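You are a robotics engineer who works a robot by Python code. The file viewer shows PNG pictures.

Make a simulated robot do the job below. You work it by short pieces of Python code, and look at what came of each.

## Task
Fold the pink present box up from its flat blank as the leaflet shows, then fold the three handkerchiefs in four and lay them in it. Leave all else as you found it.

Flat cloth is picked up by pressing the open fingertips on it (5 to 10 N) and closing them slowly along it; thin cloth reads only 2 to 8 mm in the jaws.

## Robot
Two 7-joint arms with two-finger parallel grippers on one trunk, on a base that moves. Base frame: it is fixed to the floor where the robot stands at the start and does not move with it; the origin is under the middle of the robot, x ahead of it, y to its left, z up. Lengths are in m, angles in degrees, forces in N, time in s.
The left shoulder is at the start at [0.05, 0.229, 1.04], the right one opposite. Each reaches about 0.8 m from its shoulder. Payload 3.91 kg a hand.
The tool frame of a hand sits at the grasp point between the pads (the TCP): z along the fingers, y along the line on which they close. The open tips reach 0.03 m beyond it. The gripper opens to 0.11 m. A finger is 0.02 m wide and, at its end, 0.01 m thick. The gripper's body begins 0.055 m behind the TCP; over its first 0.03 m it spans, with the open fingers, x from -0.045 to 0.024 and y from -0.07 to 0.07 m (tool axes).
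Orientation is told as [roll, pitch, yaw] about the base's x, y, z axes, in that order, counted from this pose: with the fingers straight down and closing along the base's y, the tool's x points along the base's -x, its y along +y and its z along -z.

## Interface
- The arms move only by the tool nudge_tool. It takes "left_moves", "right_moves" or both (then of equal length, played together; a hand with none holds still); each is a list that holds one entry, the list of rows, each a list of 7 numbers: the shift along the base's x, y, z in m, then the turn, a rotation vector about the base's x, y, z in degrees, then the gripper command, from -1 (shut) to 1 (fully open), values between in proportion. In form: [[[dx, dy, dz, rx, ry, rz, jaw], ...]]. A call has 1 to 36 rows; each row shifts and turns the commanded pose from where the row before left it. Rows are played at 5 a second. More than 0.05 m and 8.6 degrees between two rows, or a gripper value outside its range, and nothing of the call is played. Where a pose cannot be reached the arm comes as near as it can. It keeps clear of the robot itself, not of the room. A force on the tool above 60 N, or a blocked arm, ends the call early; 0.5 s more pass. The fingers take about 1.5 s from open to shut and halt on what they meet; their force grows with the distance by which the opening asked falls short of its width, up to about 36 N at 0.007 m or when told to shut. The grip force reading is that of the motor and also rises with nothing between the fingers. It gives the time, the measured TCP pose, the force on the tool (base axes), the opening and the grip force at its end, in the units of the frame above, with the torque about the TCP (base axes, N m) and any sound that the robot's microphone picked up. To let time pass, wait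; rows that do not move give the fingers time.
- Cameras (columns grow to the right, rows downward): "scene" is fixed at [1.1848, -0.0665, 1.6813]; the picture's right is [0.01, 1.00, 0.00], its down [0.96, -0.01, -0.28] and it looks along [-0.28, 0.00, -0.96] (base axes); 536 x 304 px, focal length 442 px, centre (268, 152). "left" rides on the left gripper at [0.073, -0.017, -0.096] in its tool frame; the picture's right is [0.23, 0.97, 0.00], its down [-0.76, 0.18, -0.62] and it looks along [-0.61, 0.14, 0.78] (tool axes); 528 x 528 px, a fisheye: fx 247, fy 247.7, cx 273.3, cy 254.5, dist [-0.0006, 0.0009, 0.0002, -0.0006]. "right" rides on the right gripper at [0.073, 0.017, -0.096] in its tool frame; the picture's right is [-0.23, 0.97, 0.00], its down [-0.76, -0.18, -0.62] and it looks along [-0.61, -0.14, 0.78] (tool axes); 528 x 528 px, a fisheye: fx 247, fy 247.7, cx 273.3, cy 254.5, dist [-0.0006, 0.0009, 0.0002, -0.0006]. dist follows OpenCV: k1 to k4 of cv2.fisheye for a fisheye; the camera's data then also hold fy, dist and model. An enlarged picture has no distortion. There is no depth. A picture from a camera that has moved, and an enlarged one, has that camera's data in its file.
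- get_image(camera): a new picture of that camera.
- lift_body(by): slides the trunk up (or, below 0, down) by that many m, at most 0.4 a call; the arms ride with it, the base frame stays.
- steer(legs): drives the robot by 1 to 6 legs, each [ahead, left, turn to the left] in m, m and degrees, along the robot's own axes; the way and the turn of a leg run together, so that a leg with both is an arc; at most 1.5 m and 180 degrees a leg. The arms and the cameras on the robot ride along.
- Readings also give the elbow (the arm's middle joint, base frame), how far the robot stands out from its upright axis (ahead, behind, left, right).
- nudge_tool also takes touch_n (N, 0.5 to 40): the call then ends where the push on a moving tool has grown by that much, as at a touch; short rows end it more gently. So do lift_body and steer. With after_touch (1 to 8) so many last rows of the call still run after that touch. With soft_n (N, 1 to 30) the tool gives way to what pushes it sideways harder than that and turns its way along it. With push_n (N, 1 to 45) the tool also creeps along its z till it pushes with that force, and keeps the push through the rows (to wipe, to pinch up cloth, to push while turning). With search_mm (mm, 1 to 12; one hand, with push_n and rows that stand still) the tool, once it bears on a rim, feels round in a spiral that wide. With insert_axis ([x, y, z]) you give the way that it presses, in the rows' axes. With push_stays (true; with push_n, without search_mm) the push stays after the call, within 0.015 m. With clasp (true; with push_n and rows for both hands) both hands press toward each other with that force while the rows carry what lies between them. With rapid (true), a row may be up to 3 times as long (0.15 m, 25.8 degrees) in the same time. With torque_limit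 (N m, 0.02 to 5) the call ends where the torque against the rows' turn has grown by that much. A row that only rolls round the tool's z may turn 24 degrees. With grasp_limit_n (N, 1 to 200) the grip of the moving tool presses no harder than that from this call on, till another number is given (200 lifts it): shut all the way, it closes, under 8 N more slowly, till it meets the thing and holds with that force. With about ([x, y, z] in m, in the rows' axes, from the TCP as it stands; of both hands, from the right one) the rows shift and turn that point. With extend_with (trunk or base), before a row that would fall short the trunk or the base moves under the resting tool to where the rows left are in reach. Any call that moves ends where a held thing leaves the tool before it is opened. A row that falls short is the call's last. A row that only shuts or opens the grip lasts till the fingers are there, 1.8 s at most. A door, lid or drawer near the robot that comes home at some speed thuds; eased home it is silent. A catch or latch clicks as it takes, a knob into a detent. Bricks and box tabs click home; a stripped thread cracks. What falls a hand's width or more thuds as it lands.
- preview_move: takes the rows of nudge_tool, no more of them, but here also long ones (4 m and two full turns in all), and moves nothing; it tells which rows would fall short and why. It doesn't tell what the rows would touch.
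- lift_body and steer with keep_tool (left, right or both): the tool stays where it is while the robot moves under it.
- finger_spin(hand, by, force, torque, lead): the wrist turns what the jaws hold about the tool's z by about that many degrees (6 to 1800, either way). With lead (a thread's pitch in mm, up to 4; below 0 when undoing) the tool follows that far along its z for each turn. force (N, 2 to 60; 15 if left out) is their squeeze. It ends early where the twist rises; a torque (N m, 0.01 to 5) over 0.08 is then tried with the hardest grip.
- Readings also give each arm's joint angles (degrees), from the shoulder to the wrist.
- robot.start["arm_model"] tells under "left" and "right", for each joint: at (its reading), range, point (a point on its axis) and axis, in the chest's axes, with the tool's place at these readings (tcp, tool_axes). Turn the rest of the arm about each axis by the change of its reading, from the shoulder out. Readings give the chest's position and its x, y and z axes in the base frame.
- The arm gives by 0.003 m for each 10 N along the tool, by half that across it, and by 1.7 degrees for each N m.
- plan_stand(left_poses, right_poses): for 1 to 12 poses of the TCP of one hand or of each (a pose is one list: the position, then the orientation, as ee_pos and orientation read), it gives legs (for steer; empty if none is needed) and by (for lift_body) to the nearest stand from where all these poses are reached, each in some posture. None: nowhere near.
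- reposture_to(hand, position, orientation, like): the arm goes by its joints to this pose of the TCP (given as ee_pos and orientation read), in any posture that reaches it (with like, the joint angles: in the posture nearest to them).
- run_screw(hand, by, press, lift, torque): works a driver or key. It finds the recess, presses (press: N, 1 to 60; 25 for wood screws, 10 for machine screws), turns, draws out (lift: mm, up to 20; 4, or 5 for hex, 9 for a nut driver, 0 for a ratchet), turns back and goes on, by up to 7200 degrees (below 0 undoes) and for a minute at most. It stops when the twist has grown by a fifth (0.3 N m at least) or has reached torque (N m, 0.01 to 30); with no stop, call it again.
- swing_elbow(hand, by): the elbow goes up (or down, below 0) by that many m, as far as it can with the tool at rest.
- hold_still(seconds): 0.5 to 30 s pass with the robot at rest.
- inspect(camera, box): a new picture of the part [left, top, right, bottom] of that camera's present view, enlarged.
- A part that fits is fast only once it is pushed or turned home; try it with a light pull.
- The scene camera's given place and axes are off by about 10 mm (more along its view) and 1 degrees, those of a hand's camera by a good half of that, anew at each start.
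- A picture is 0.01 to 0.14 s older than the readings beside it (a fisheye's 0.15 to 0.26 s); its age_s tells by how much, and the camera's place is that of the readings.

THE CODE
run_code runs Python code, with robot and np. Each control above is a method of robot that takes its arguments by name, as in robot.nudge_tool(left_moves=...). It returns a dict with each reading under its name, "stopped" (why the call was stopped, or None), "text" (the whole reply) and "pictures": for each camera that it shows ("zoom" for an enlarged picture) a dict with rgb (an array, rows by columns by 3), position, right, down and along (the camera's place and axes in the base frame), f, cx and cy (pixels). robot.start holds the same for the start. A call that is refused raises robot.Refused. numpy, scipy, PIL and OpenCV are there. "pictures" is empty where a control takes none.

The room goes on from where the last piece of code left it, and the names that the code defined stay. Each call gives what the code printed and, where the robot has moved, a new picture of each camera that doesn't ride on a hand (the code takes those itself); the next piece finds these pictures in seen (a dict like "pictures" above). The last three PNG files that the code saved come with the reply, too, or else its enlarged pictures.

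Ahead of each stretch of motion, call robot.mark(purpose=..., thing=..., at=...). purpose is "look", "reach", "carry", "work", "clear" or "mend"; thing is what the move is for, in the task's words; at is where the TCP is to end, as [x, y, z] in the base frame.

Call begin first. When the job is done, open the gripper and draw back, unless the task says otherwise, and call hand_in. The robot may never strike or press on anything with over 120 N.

Request:
begin()

```text
The code runs in /workdir/runs/start0.
time_s: 0.0
left_ee_pos: [0.4548, 0.1599, 1.0229]
left_orientation: [-0.3, -0.3, 0.3]
left_wrist_force: [0.0, 0.0, 0.0]
left_moment: [0.0, 0.0, 0.0]
left_width: 0.1099
left_grip_force: 0.0
left_joint angles: [120.3, 36.9, -99.8, 94.3, 114.5, -96.6, 57.1]
left_elbow: [0.276, 0.3989, 1.1679]
right_ee_pos: [0.367, -0.1914, 1.0365]
right_orientation: [0.2, -0.3, 0.4]
right_wrist_force: [0.0, 0.0, 0.0]
right_moment: [0.0, 0.0, 0.0]
right_width: 0.1099
right_grip_force: 0.1
right_joint angles: [130.1, 49.0, -101.6, 113.3, -58.8, 97.1, -116.7]
right_elbow: [0.219, -0.4499, 1.177]
trunk travel left (down, up): [-0.26, 0.243]
robot x, y, heading: [0.0052, 0.0005, -0.2]
stands out: [0.5, 0.3, 0.46, 0.52]
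chest position: [0.0002, 0.0003, 1.0399]
chest axes: [[1.0, 0.0, 0.0], [0.0, 1.0, 0.0], [0.0, 0.0, 1.0]]
at 0 s; pictures: scene
```

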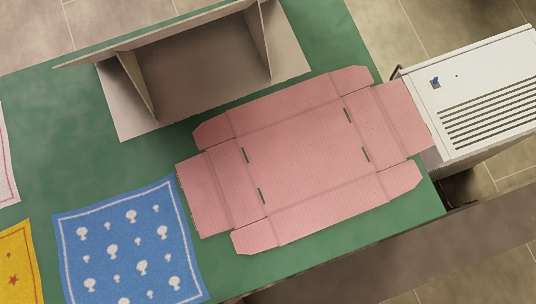

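```python
import pprint
from PIL import Image
print(robot.start.keys())
pprint.pprint({k:v for k,v in robot.start.items() if k not in('pictures',)})
print([m for m in dir(robot) if not m.startswith('_')])
def save(p,name,scale=1):
    im=Image.fromarray(np.asarray(p['rgb']).astype(np.uint8))
    if scale!=1: im=im.resize((int(im.width*scale),int(im.height*scale)),Image.LANCZOS)
    im.save(name)
L=robot.get_image(camera='left'); R=robot.get_image(camera='right'); S=robot.get_image(camera='scene')
for n,r in (('left',L),('right',R),('scene',S)):
    p=r['pictures'][n]; print({k:v for k,v in p.items() if k!='rgb'}); save(p,n+'.png',2)
```

```text
dict_keys(['stopped', 'text', 'time_s', 'left_ee_pos', 'left_orientation', 'left_wrist_force', 'left_moment', 'left_width', 'left_grip_force', 'left_joint angles', 'left_elbow', 'right_ee_pos', 'right_orientation', 'right_wrist_force', 'right_moment', 'right_width', 'right_grip_force', 'right_joint angles', 'right_elbow', 'trunk travel left (down, up)', 'robot x, y, heading', 'stands out', 'chest position', 'chest axes', 'pictures', 'arm_model'])
{'arm_model': {'left': {'at': [120.32,
                               36.9,
                               -99.76,
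                               94.26,
                               114.53,
                               -96.59,
                               57.11],
                        'axis': [[0.0, -1.0, 0.0],
                                 [-0.5049, 0.0, 0.8632],
                                 [-0.6903, -0.6004, -0.4037],
                                 [0.4097, 0.1355, -0.9021],
                                 [-0.5433, 0.8306, -0.122],
                                 [-0.8367, -0.5476, -0.002],
                                 [-0.0057, 0.005, 1.0]],
                        'point': [[0.05, 0.1646, 0.0],
                                  [0.05, 0.229, 0.0],
                                  [0.1142, 0.2848, 0.0375],
                                  [0.2759, 0.3993, 0.1282],
                                  [0.3427, 0.3304, 0.1482],
                                  [0.4536, 0.161, 0.1731],
                                  [0.4539, 0.1607, 0.1181]],
                        'range': [[-66.0, 170.0],
                                  [-23.0, 147.0],
                                  [-147.0, 147.0],
                                  [2.0, 144.0],
                                  [-164.0, 164.0],
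                                  [-115.0, 115.0],
                                  [-172.0, 172.0]],
                        'slides': [False,
                                   False,
                                   False,
                                   False,
                                   False,
                                   False,
                                   False],
                        'tcp': [0.4547, 0.16, -0.0169],
                        'tool_axes': [[-1.0, -0.0055, -0.0057],
                                      [-0.0055, 1.0, -0.0051],
                                      [0.0057, -0.005, -1.0]]},
               'right': {'at': [130.11,
                                49.02,
                                -101.59,
                                113.34,
                                -58.83,
                                97.08,
                                -116.7],
                         'axis': [[0.0, -1.0, 0.0],
                                  [0.6442, 0.0, -0.7648],
                                  [0.5016, -0.7549, 0.4225],
                                  [-0.5151, 0.1318, 0.847],
                                  [0.4395, 0.889, 0.1289],
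                                  [-0.8963, 0.4435, -0.0029],
                                  [0.0051, 0.0037, -1.0]],
                         'point': [[0.05, -0.1646, 0.0],
                                   [0.05, -0.229, 0.0],
                                   [0.0966, -0.2992, 0.0393],
                                   [0.2194, -0.4502, 0.1374],
                                   [0.2763, -0.3736, 0.1601],
                                   [0.3659, -0.1923, 0.1864],
                                   [0.3662, -0.1921, 0.1314]],
                         'range': [[-66.0, 170.0],
                                   [-23.0, 147.0],
                                   [-147.0, 147.0],
                                   [2.0, 144.0],
                                   [-164.0, 164.0],
                                   [-115.0, 115.0],
                                   [-172.0, 172.0]],
                         'slides': [False,
                                    False,
                                    False,
                                    False,
                                    False,
                                    False,
                                    False],
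                         'tcp': [0.3669, -0.1915, -0.0036],
                         'tool_axes': [[-1.0, -0.0065, -0.0052],
                                       [-0.0065, 1.0, 0.0037],
                                       [0.0051, 0.0037, -1.0]]}},
 'chest axes': [[1.0, 0.0, 0.0], [0.0, 1.0, 0.0], [0.0, 0.0, 1.0]],
 'chest position': [0.0002, 0.0003, 1.0399],
 'left_ee_pos': [0.4548, 0.1599, 1.0229],
 'left_elbow': [0.276, 0.3989, 1.1679],
 'left_grip_force': 0.0,
 'left_joint angles': [120.3, 36.9, -99.8, 94.3, 114.5, -96.6, 57.1],
 'left_moment': [0.0, 0.0, 0.0],
 'left_orientation': [-0.3, -0.3, 0.3],
 'left_width': 0.1099,
 'left_wrist_force': [0.0, 0.0, 0.0],
 'right_ee_pos': [0.367, -0.1914, 1.0365],
 'right_elbow': [0.219, -0.4499, 1.177],
 'right_grip_force': 0.1,
 'right_joint angles': [130.1, 49.0, -101.6, 113.3, -58.8, 97.1, -116.7],
 'right_moment': [0.0, 0.0, 0.0],
 'right_orientation': [0.2, -0.3, 0.4],
 'right_width': 0.1099,
 'right_wrist_force': [0.0, 0.0, 0.0],
 'robot x, y, heading': [0.0052, 0.0005, -0.2],
 'stands out': [0.5, 0.3, 0.46, 0.52],
 'stopped': None,
 'text': 'time_s: 0.0\n'
         'left_ee_pos: [0.4548, 0.1599, 1.0229]\n'
         'left_orientation: [-0.3, -0.3, 0.3]\n'
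         'left_wrist_force: [0.0, 0.0, 0.0]\n'
         'left_moment: [0.0, 0.0, 0.0]\n'
         'left_width: 0.1099\n'
         'left_grip_force: 0.0\n'
         'left_joint angles: [120.3, 36.9, -99.8, 94.3, 114.5, -96.6, 57.1]\n'
         'left_elbow: [0.276, 0.3989, 1.1679]\n'
         'right_ee_pos: [0.367, -0.1914, 1.0365]\n'
         'right_orientation: [0.2, -0.3, 0.4]\n'
         'right_wrist_force: [0.0, 0.0, 0.0]\n'
         'right_moment: [0.0, 0.0, 0.0]\n'
         'right_width: 0.1099\n'
         'right_grip_force: 0.1\n'
         'right_joint angles: [130.1, 49.0, -101.6, 113.3, -58.8, 97.1, '
         '-116.7]\n'
         'right_elbow: [0.219, -0.4499, 1.177]\n'
         'trunk travel left (down, up): [-0.26, 0.243]\n'
         'robot x, y, heading: [0.0052, 0.0005, -0.2]\n'
         'stands out: [0.5, 0.3, 0.46, 0.52]\n'
         'chest position: [0.0002, 0.0003, 1.0399]\n'
         'chest axes: [[1.0, 0.0, 0.0], [0.0, 1.0, 0.0], [0.0, 0.0, 1.0]]',
 'time_s': 0.0,
 'trunk travel left (down, up)': [-0.26, 0.243]}
['Refused', 'start']
{'position': array([0.3822, 0.1435, 1.1192]), 'right': array([-0.2318,  0.9728, -0.0053]), 'down': array([0.7578, 0.184 , 0.6259]), 'along': array([ 0.6099,  0.141 , -0.7798]), 'f': 247.0, 'cx': 273.3, 'cy': 254.5, 'fy': 247.7, 'dist': array([-0.0006,  0.0009,  0.0002, -0.0006]), 'model': 'fisheye', 'age_s': 0.236}
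{'position': array([ 0.2937, -0.1754,  1.1315]), 'right': array([0.2217, 0.9751, 0.0051]), 'down': array([ 0.76  , -0.1761,  0.6256]), 'along': array([ 0.6109, -0.1348, -0.7801]), 'f': 247.0, 'cx': 273.3, 'cy': 254.5, 'fy': 247.7, 'dist': array([-0.0006,  0.0009,  0.0002, -0.0006]), 'model': 'fisheye', 'age_s': 0.193}
{'position': array([ 1.1848, -0.0665,  1.6813]), 'right': array([0.0087, 1.    , 0.    ]), 'down': array([ 0.9613, -0.0084, -0.2755]), 'along': array([-0.2755,  0.0024, -0.9613]), 'f': 442.0, 'cx': 268.0, 'cy': 152.0, 'age_s': 0.094}
at 0 s; pictures: left.png, right.png, scene.png
```

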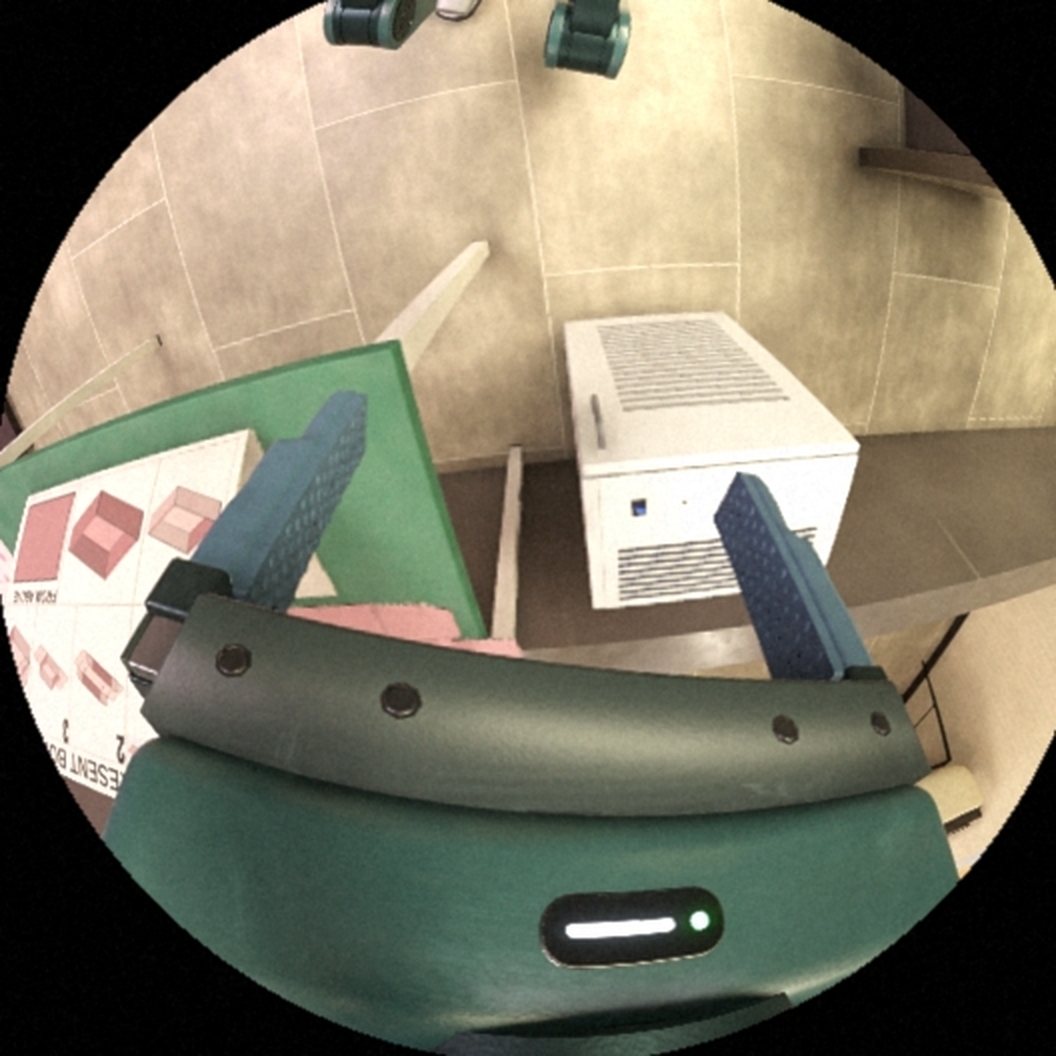

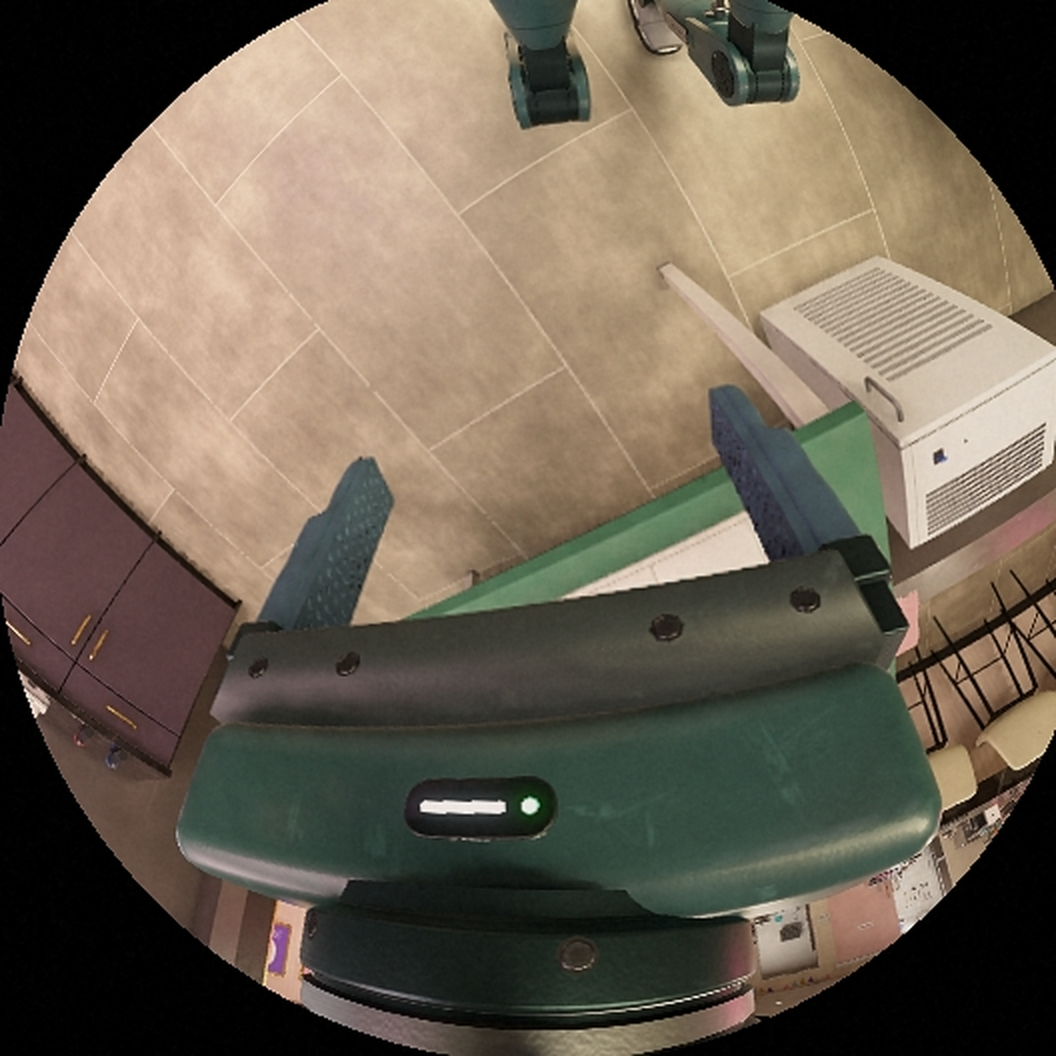

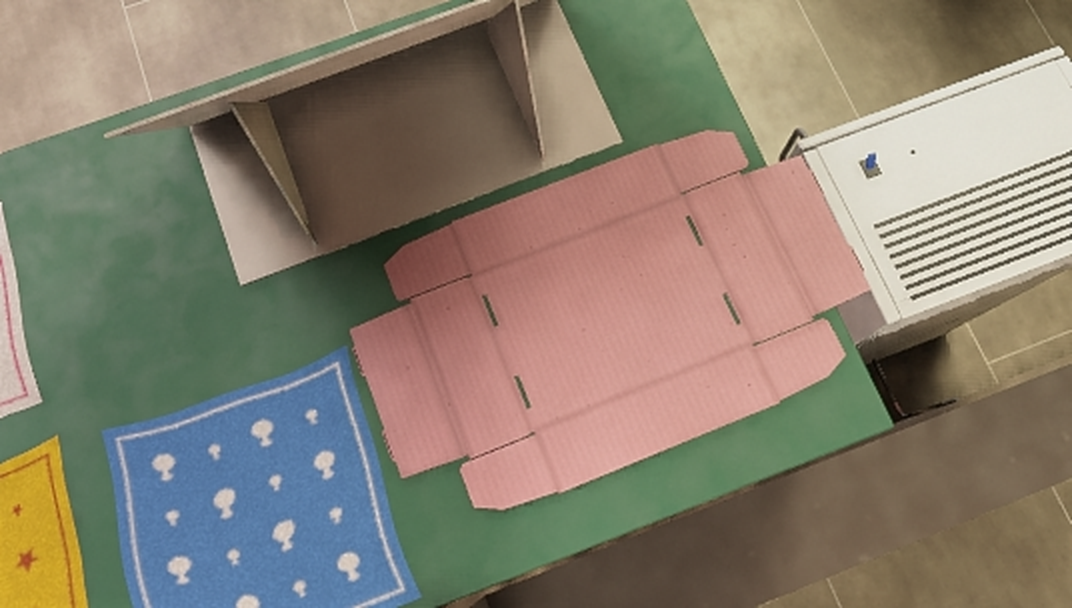

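```python
z=robot.inspect(camera='left',box=[0,200,140,410]); p=z['pictures']['zoom']; print({k:v for k,v in p.items() if k!='rgb'}, p['rgb'].shape)
Image.fromarray(p['rgb']).rotate(180).save('a.png')
z=robot.inspect(camera='scene',box=[160,50,450,270]); p=z['pictures']['zoom']; print({k:v for k,v in p.items() if k!='rgb'}, p['rgb'].shape); save(p,'b.png'); Zb=p
z=robot.inspect(camera='scene',box=[30,0,330,170]); p=z['pictures']['zoom']; print({k:v for k,v in p.items() if k!='rgb'}, p['rgb'].shape); save(p,'c.png'); Zs=p
```

```text
{'position': array([0.3822, 0.1435, 1.1192]), 'right': array([-0.2318,  0.9728, -0.0053]), 'down': array([0.7578, 0.184 , 0.6259]), 'along': array([ 0.6099,  0.141 , -0.7798]), 'f': 123.1, 'cx': 263.8, 'cy': 263.8, 'age_s': 0.236} (528, 528, 3)
{'position': array([ 1.1848, -0.0665,  1.6813]), 'right': array([0.0087, 1.    , 0.    ]), 'down': array([ 0.9613, -0.0084, -0.2755]), 'along': array([-0.2755,  0.0024, -0.9613]), 'f': 610.8, 'cx': 216.9, 'cy': 140.9, 'age_s': 0.094} (304, 536, 3)
{'position': array([ 1.1848, -0.0665,  1.6813]), 'right': array([0.0087, 1.    , 0.    ]), 'down': array([ 0.9613, -0.0084, -0.2755]), 'along': array([-0.2755,  0.0024, -0.9613]), 'f': 789.7, 'cx': 425.2, 'cy': 271.6, 'age_s': 0.094} (304, 536, 3)
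at 0 s; pictures: a.png, b.png, c.png
```

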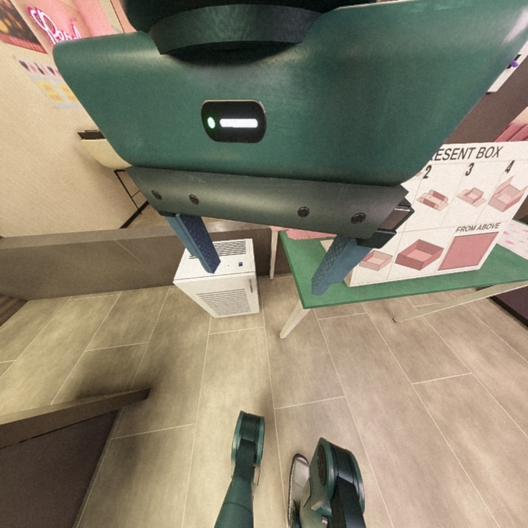

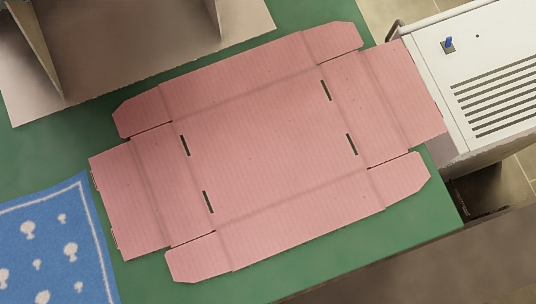

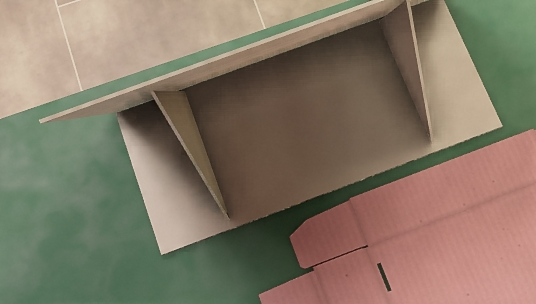

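```python
import cv2
from scipy.spatial.transform import Rotation as Rot
np.set_printoptions(precision=4,suppress=True,linewidth=150)
def camR(p): return np.array([p['right'],p['down'],p['along']],float)
def ray(p,u,v):
    fx=p['f']; fy=p.get('fy',fx)
    x=(u-p['cx'])/fx; y=(v-p['cy'])/fy
    if p.get('model')=='fisheye':
        thd=np.hypot(x,y); th=thd; k=p['dist']
        for _ in range(10): th=thd/(1+k[0]*th**2+k[1]*th**4+k[2]*th**6+k[3]*th**8)
        d=np.array([np.sin(th)*x/max(thd,1e-9),np.sin(th)*y/max(thd,1e-9),np.cos(th)])
    else: d=np.array([x,y,1.]); d/=np.linalg.norm(d)
    return camR(p).T@d
def proj(p,P):
    P=np.asarray(P,float); q=(P-p['position'])@camR(p).T
    fx=p['f']; fy=p.get('fy',fx)
    if p.get('model')=='fisheye':
        r=np.hypot(q[...,0],q[...,1]); th=np.arctan2(r,q[...,2]); k=p['dist']
        thd=th*(1+k[0]*th**2+k[1]*th**4+k[2]*th**6+k[3]*th**8); s=thd/np.maximum(r,1e-9)
        return np.stack([p['cx']+fx*q[...,0]*s,p['cy']+fy*q[...,1]*s],-1)
    return np.stack([p['cx']+fx*q[...,0]/q[...,2],p['cy']+fy*q[...,1]/q[...,2]],-1)
def onz(p,u,v,z):
    d=ray(p,u,v); return p['position']+d*(z-p['position'][2])/d[2]
def tri(*obs):
    A=np.zeros((3,3)); b=np.zeros(3)
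    for p,u,v in obs:
        d=ray(p,u,v); M=np.eye(3)-np.outer(d,d); A+=M; b+=M@p['position']
    X=np.linalg.solve(A,b)
    e=[np.linalg.norm(np.cross(X-p['position'],ray(p,u,v))) for p,u,v in obs]
    return X,np.array(e)
def virt(p,target,fov=60,size=900,up=(0,0,1)):
    a=np.asarray(target,float)-p['position']; a/=np.linalg.norm(a)
    r=np.cross(a,up); r/=np.linalg.norm(r); d=np.cross(a,r)
    f=size/2/np.tan(np.radians(fov/2))
    u,v=np.meshgrid(np.arange(size),np.arange(size))
    D=a+((u-size/2)/f)[...,None]*r+((v-size/2)/f)[...,None]*d
    m=proj(p,p['position']+D).astype(np.float32)
    rgb=cv2.remap(np.asarray(p['rgb']),m[...,0],m[...,1],cv2.INTER_CUBIC)
    return dict(rgb=rgb,position=p['position'],right=r,down=d,along=a,f=f,cx=size/2,cy=size/2)
l0=L['pictures']['left']; r0=R['pictures']['right']; s0=S['pictures']['scene']
print('table corner',tri((l0,200,171),(r0,431,202.5)))
print('foot',tri((l0,241,123),(r0,332,134)))
print('ac switch',tri((l0,319.5,254),(r0,469.5,228.5),(s0,435,82)))
print('stand base corner',tri((l0,168,297),(s0,311,71)))
v=virt(l0,l0['position']+ray(l0,55,300),fov=70); save(v,'a.png')
```

```text
table corner (array([0.5163, 0.0657, 0.7841]), array([0.0024, 0.0024]))
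foot (array([0.5604, 0.0403, 0.0201]), array([0.0091, 0.0091]))
ac switch (array([0.716 , 0.3441, 0.648 ]), array([0.0077, 0.0143, 0.0185]))
stand base corner (array([0.7611, 0.026 , 0.8268]), array([0.0026, 0.0026]))
at 0 s; pictures: a.png
```

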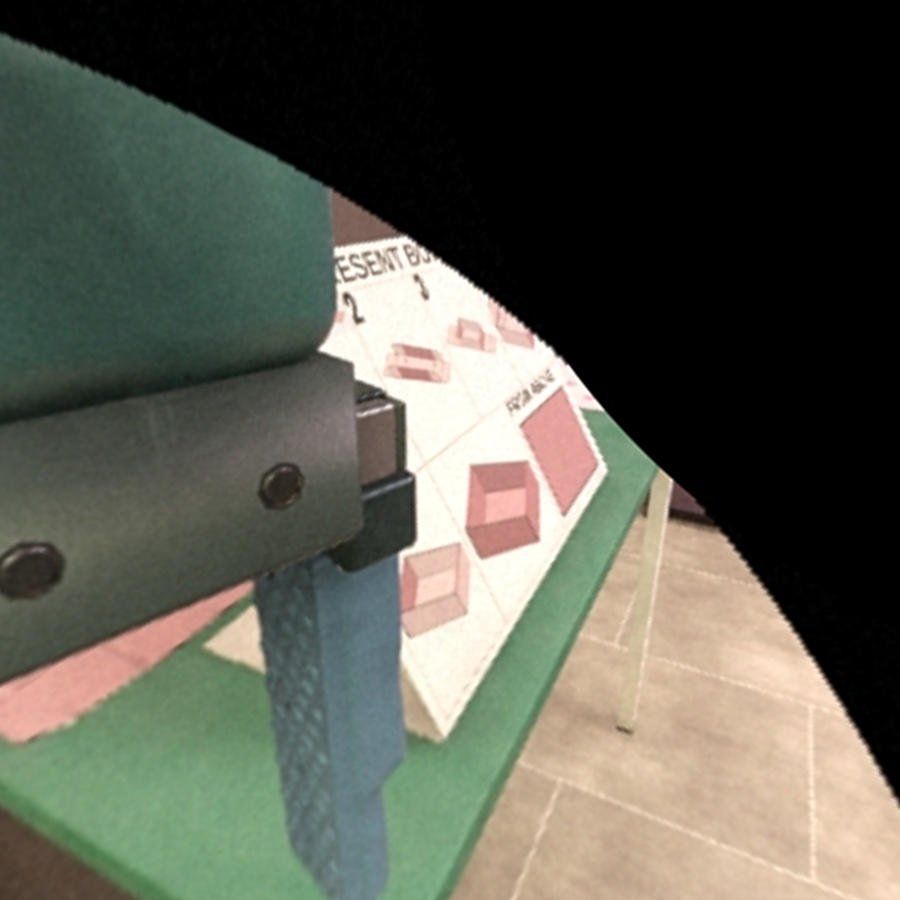

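```python
zt=0.80
pts=dict(tabEdgeR1=(690,0),tabCornerFar=(893,425),tabFar2=(440,608),tabNear1=(0,153),tabNear2=(460,0),
 st1=(241,286),st2=(622,143),st3=(192,130),st4=(556,0),
 b_floorA=(471,274),b_floorB=(683,193),b_floorC=(754,345),b_floorD=(535,432),
 sideA=(453,223),sideB=(660,144),sideC=(779,403),sideD=(559,492),endL1=(351,330),endL2=(403,477),endR1=(803,157),endR2=(868,292),
 blue1=(105,430),blue2=(346,347),blue3=(420,598),yel=(58,436),wh1=(0,203),wh2=(41,403))
for k,(u,v) in pts.items(): print(k,onz(s0,u/2,v/2,zt))
def topview(p,z,xr,yr,res=0.001):
    # picture: up = +x, left = +y
    xs=np.arange(xr[1],xr[0],-res); ys=np.arange(yr[1],yr[0],-res)
    Y,X=np.meshgrid(ys,xs); P=np.stack([X,Y,np.full_like(X,z)],-1)
    m=proj(p,P).astype(np.float32)
    return cv2.remap(np.asarray(p['rgb']),m[...,0],m[...,1],cv2.INTER_CUBIC)
Image.fromarray(topview(s0,zt,(0.4,1.4),(-0.75,0.55))).save('a.png')
```

```text
tabEdgeR1 [0.5699 0.1161 0.8   ]
tabCornerFar [1.0609 0.2909 0.8   ]
tabFar2 [ 1.23   -0.1575  0.8   ]
tabNear1 [ 0.7559 -0.6473  0.8   ]
tabNear2 [ 0.5676 -0.1486  0.8   ]
st1 [ 0.91   -0.3719  0.8   ]
st2 [0.7498 0.0314 0.8   ]
st3 [ 0.73   -0.4406  0.8   ]
st4 [ 0.5686 -0.0381  0.8   ]
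b_floorA [ 0.899  -0.1321  0.8   ]
b_floorB [0.8094 0.0949 0.8   ]
b_floorC [0.9778 0.1584 0.8   ]
b_floorD [ 1.0648 -0.0665  0.8   ]
sideA [ 0.8417 -0.1519  0.8   ]
sideB [0.7514 0.0729 0.8   ]
sideC [1.0378 0.179  0.8   ]
sideD [ 1.1236 -0.0435  0.8   ]
endL1 [ 0.9584 -0.2548  0.8   ]
endL2 [ 1.1078 -0.1965  0.8   ]
endR1 [0.7682 0.2279 0.8   ]
endR2 [0.9222 0.2815 0.8   ]
blue1 [ 1.0591 -0.4949  0.8   ]
blue2 [ 0.9763 -0.259   0.8   ]
blue3 [ 1.2208 -0.1767  0.8   ]
yel [ 1.0647 -0.5409  0.8   ]
wh1 [ 0.8146 -0.638   0.8   ]
wh2 [ 1.0314 -0.5626  0.8   ]
at 0 s; pictures: a.png
```

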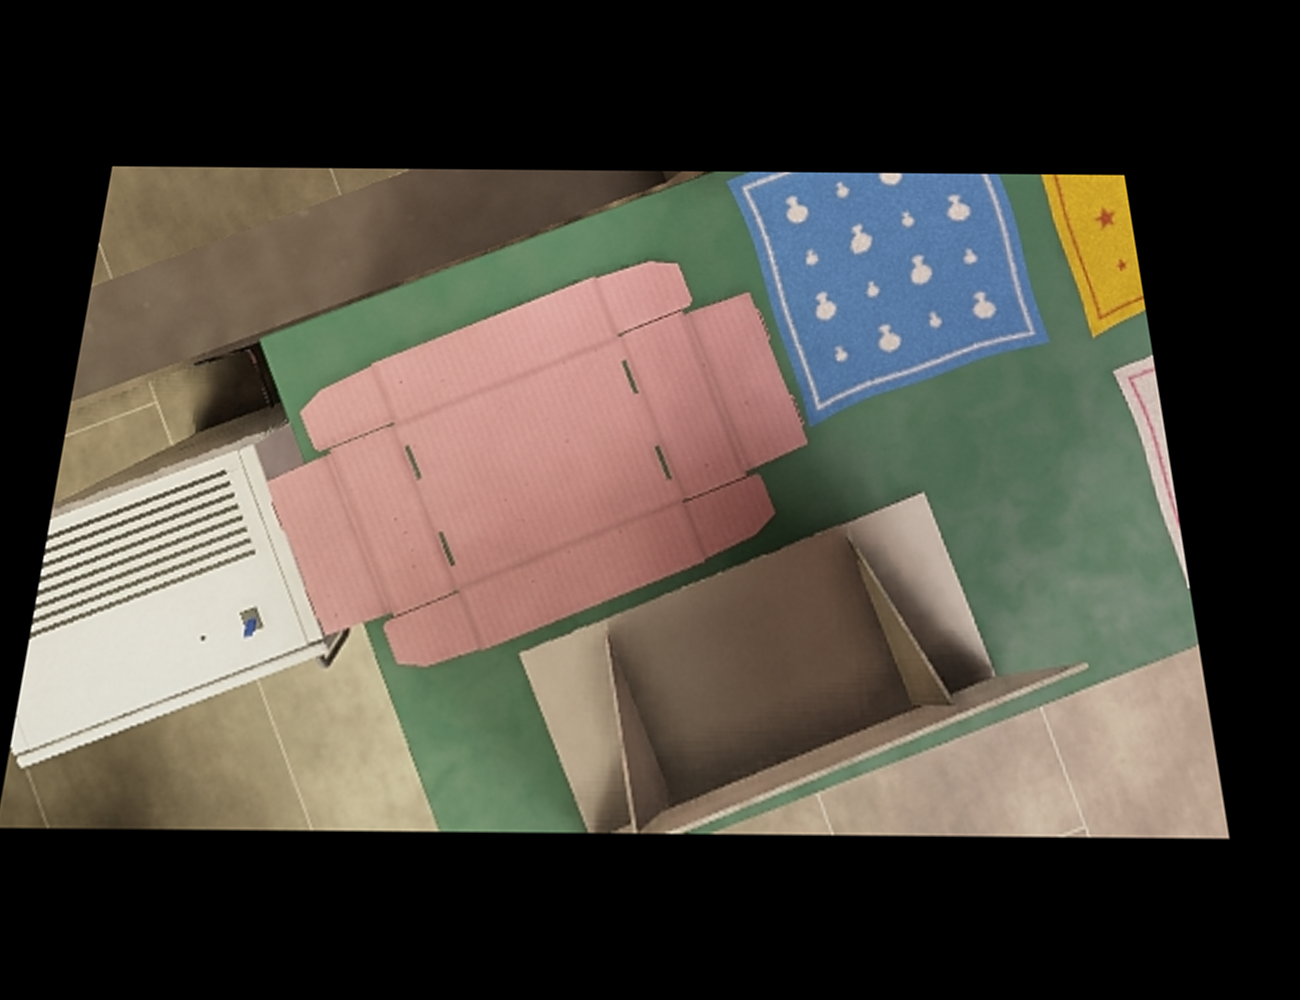

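```python
for i,box in enumerate([[15,235,115,300],[15,300,75,370],[280,230,440,330]]):
    cam='left' if i<2 else 'right'
    z=robot.inspect(camera=cam,box=box); p=z['pictures']['zoom']; print({k:v for k,v in p.items() if k!='rgb'}, p['rgb'].shape)
    Image.fromarray(p['rgb']).rotate(180).resize((900,900),Image.LANCZOS).save('abc'[i]+'.png')
```

```text
{'position': array([0.3822, 0.1435, 1.1192]), 'right': array([-0.2318,  0.9728, -0.0053]), 'down': array([0.7578, 0.184 , 0.6259]), 'along': array([ 0.6099,  0.141 , -0.7798]), 'f': 518.1, 'cx': 914.8, 'cy': 217.2, 'age_s': 0.236} (528, 528, 3)
{'position': array([0.3822, 0.1435, 1.1192]), 'right': array([-0.2318,  0.9728, -0.0053]), 'down': array([0.7578, 0.184 , 0.6259]), 'along': array([ 0.6099,  0.141 , -0.7798]), 'f': 277.3, 'cx': 594.6, 'cy': -67.0, 'age_s': 0.236} (528, 528, 3)
{'position': array([ 0.2937, -0.1754,  1.1315]), 'right': array([0.2217, 0.9751, 0.0051]), 'down': array([ 0.76  , -0.1761,  0.6256]), 'along': array([ 0.6109, -0.1348, -0.7801]), 'f': 655.3, 'cx': -18.1, 'cy': 179.1, 'age_s': 0.193} (528, 528, 3)
at 0 s; pictures: a.png, b.png, c.png
```

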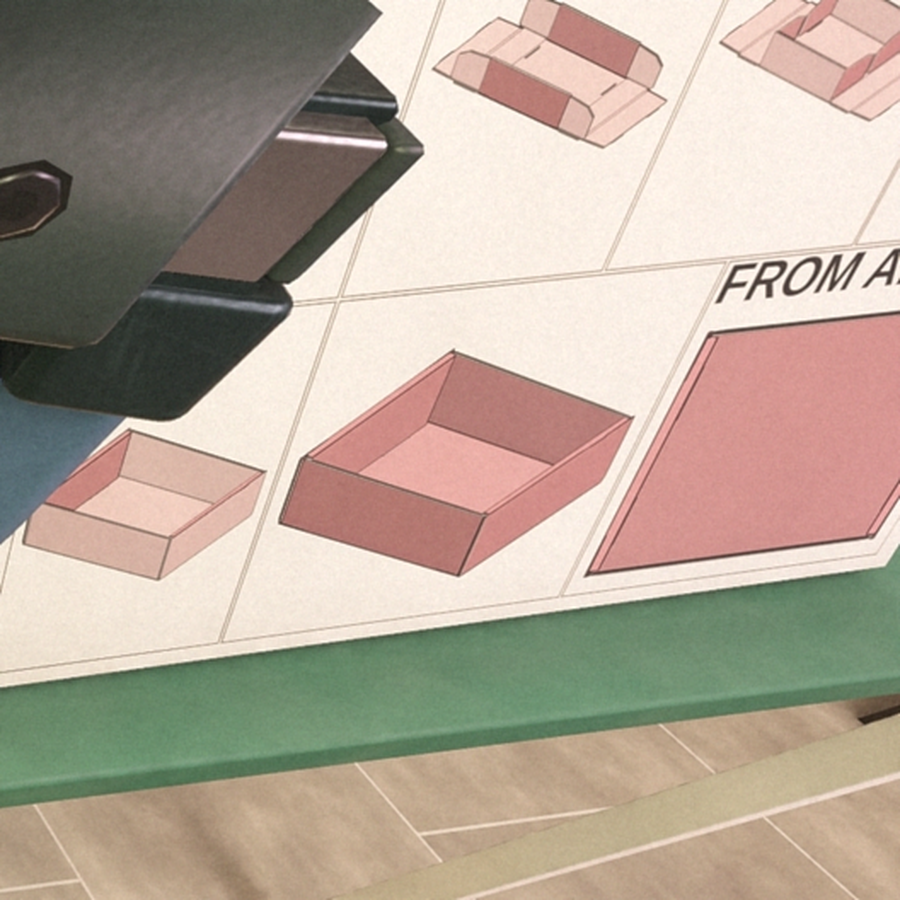

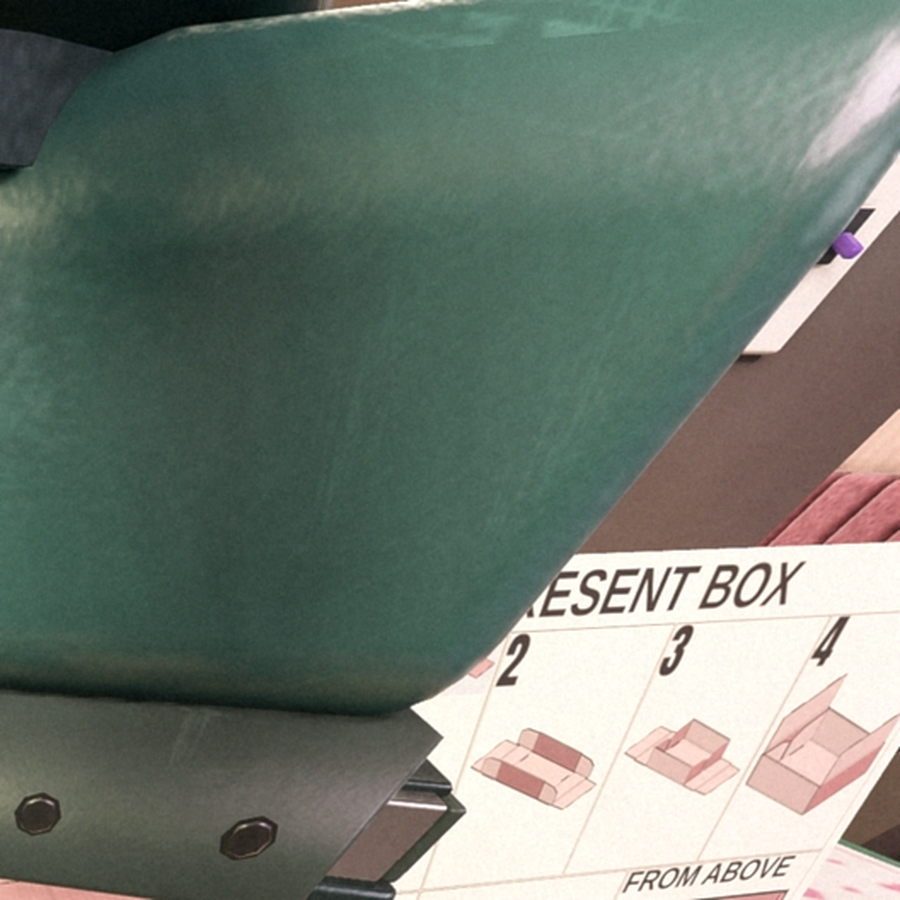

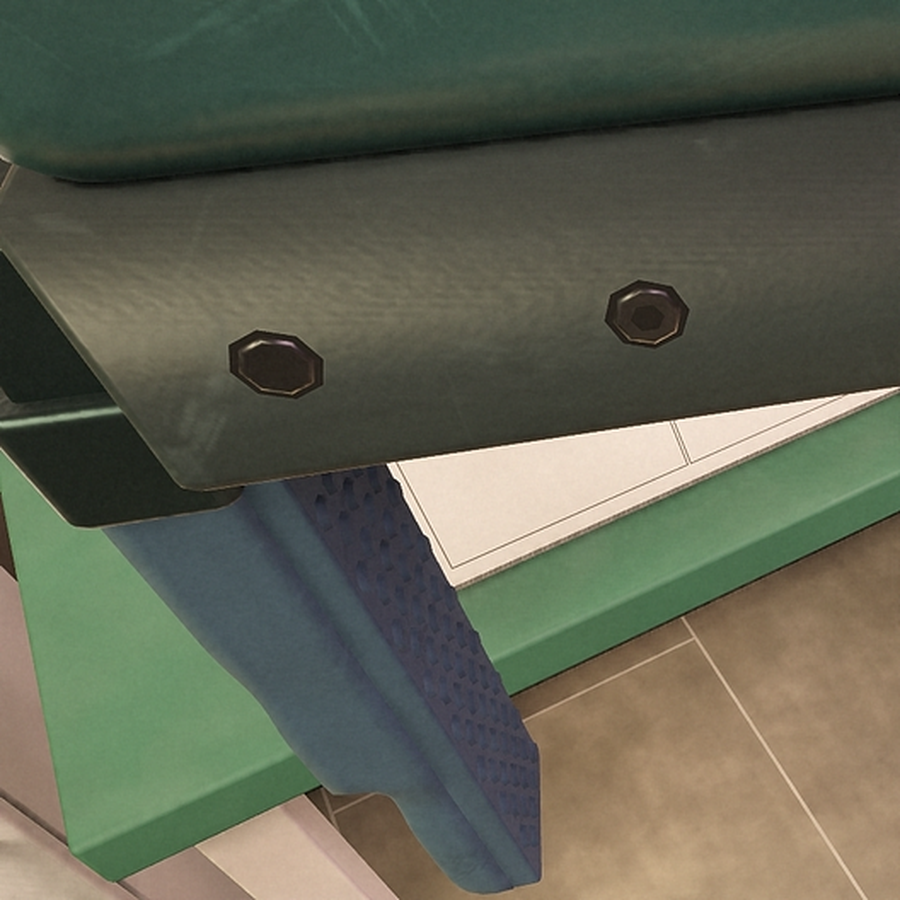

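```python
def zoom(cam,box):
    return robot.inspect(camera=cam,box=[int(b) for b in box])['pictures']['zoom']
def mosaic(cam,box,k=4):
    # stitched enlarged picture of a pinhole camera
    base=robot.get_image(camera=cam)['pictures'][cam]
    l,t,r,b=box; W=int((r-l)*k); H=int((b-t)*k)
    out=dict(base); out['f']=base['f']*k; out['cx']=(base['cx']-l)*k; out['cy']=(base['cy']-t)*k
    img=np.zeros((H,W,3),np.uint8)
    w=int(536/k); h=int(304/k)
    u,v=np.meshgrid(np.arange(W),np.arange(H))
    x=(u-out['cx'])/out['f']; y=(v-out['cy'])/out['f']
    for l0_ in range(l,r,w-4):
        for t0_ in range(t,b,h-4):
            l1=max(0,min(l0_-2,536-w)); t1=max(0,min(t0_-2,304-h))
            p=zoom(cam,[l1,t1,l1+w,t1+h])
            mx=(p['cx']+p['f']*x).astype(np.float32); my=(p['cy']+p['f']*y).astype(np.float32)
            ok=(mx>=1)&(mx<=534)&(my>=1)&(my<=302)
            im=cv2.remap(np.asarray(p['rgb']),mx,my,cv2.INTER_CUBIC)
            img[ok]=im[ok]
    out['rgb']=img
    return out
M0=mosaic('scene',[165,55,445,265],5); save(M0,'a.png'); print(M0['rgb'].shape)
z=zoom('left',[12,295,70,350]); Image.fromarray(z['rgb']).rotate(180).resize((900,900),Image.LANCZOS).save('b.png'); ZL1=z
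print(robot.hold_still.__doc__ if hasattr(robot.hold_still,'__doc__') else '')
```

```text
(1050, 1400, 3)
None
at 0 s; pictures: a.png, b.png
```

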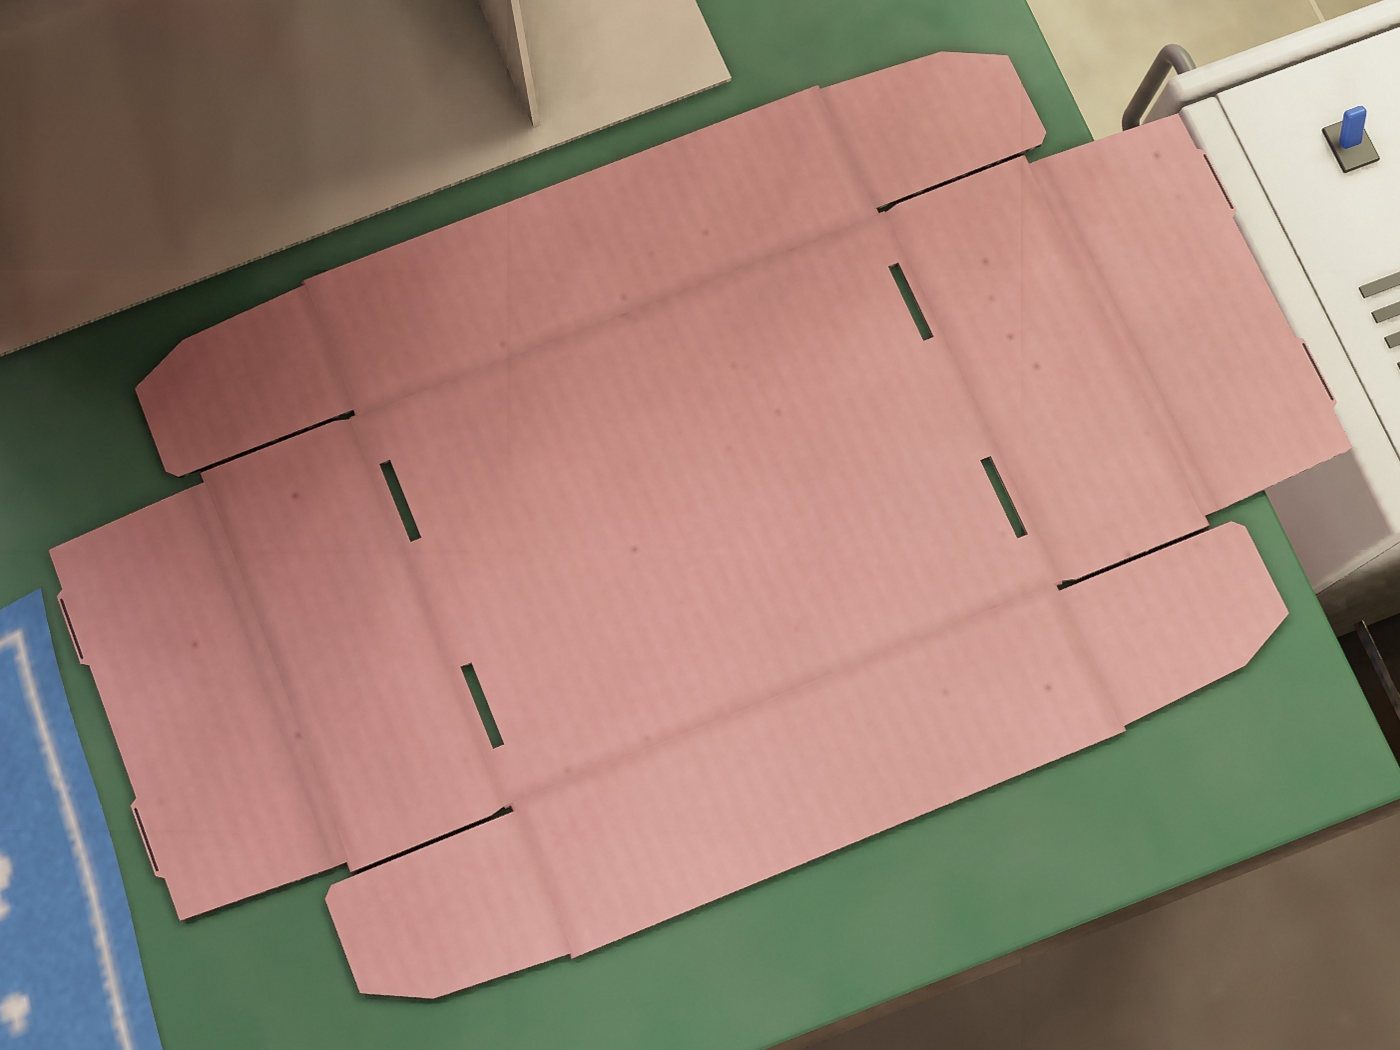

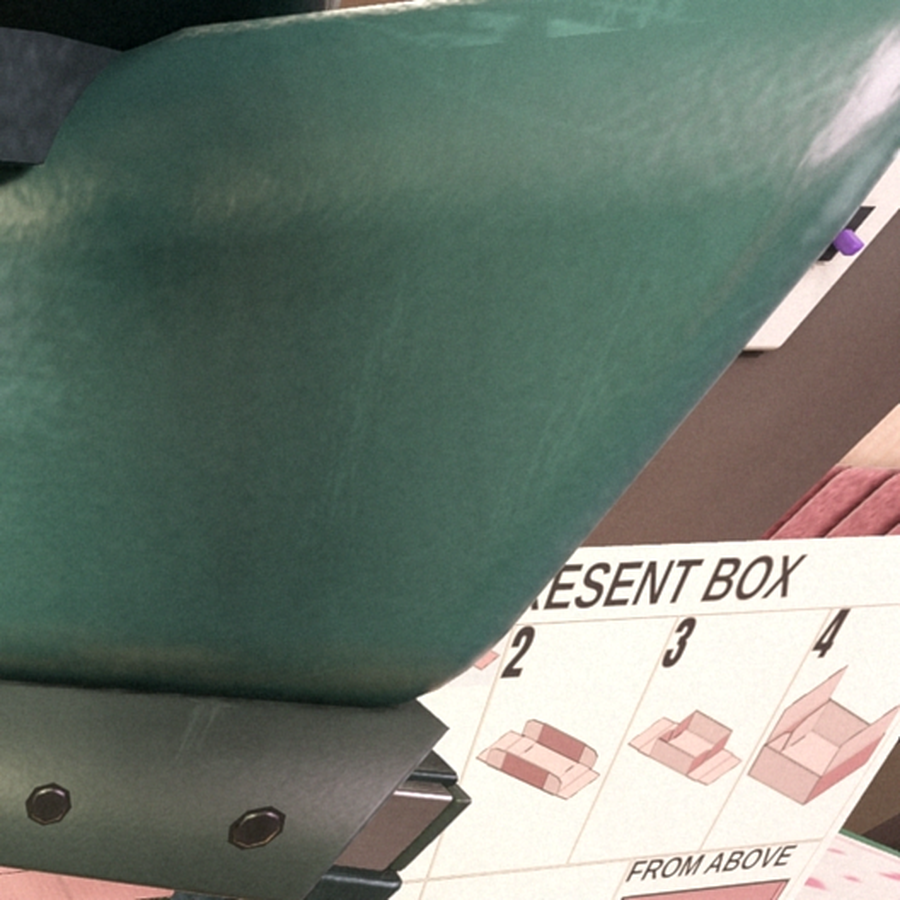

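```python
ZL2=zoom('left',[140,270,270,340]); save(ZL2,'a.png',2); print({k:v for k,v in ZL2.items() if k!='rgb'})
M1=mosaic('scene',[40,0,330,150],4); save(M1,'b.png')
ZL3=zoom('left',[90,150,230,260]); save(ZL3,'c.png',2); print({k:v for k,v in ZL3.items() if k!='rgb'})
```

```text
{'position': array([0.3822, 0.1435, 1.1192]), 'right': array([-0.2318,  0.9728, -0.0053]), 'down': array([0.7578, 0.184 , 0.6259]), 'along': array([ 0.6099,  0.141 , -0.7798]), 'f': 858.6, 'cx': 539.1, 'cy': 64.3, 'age_s': 0.236}
{'position': array([0.3822, 0.1435, 1.1192]), 'right': array([-0.2318,  0.9728, -0.0053]), 'down': array([0.7578, 0.184 , 0.6259]), 'along': array([ 0.6099,  0.141 , -0.7798]), 'f': 644.0, 'cx': 641.9, 'cy': 437.6, 'age_s': 0.236}
at 0 s; pictures: a.png, b.png, c.png
```

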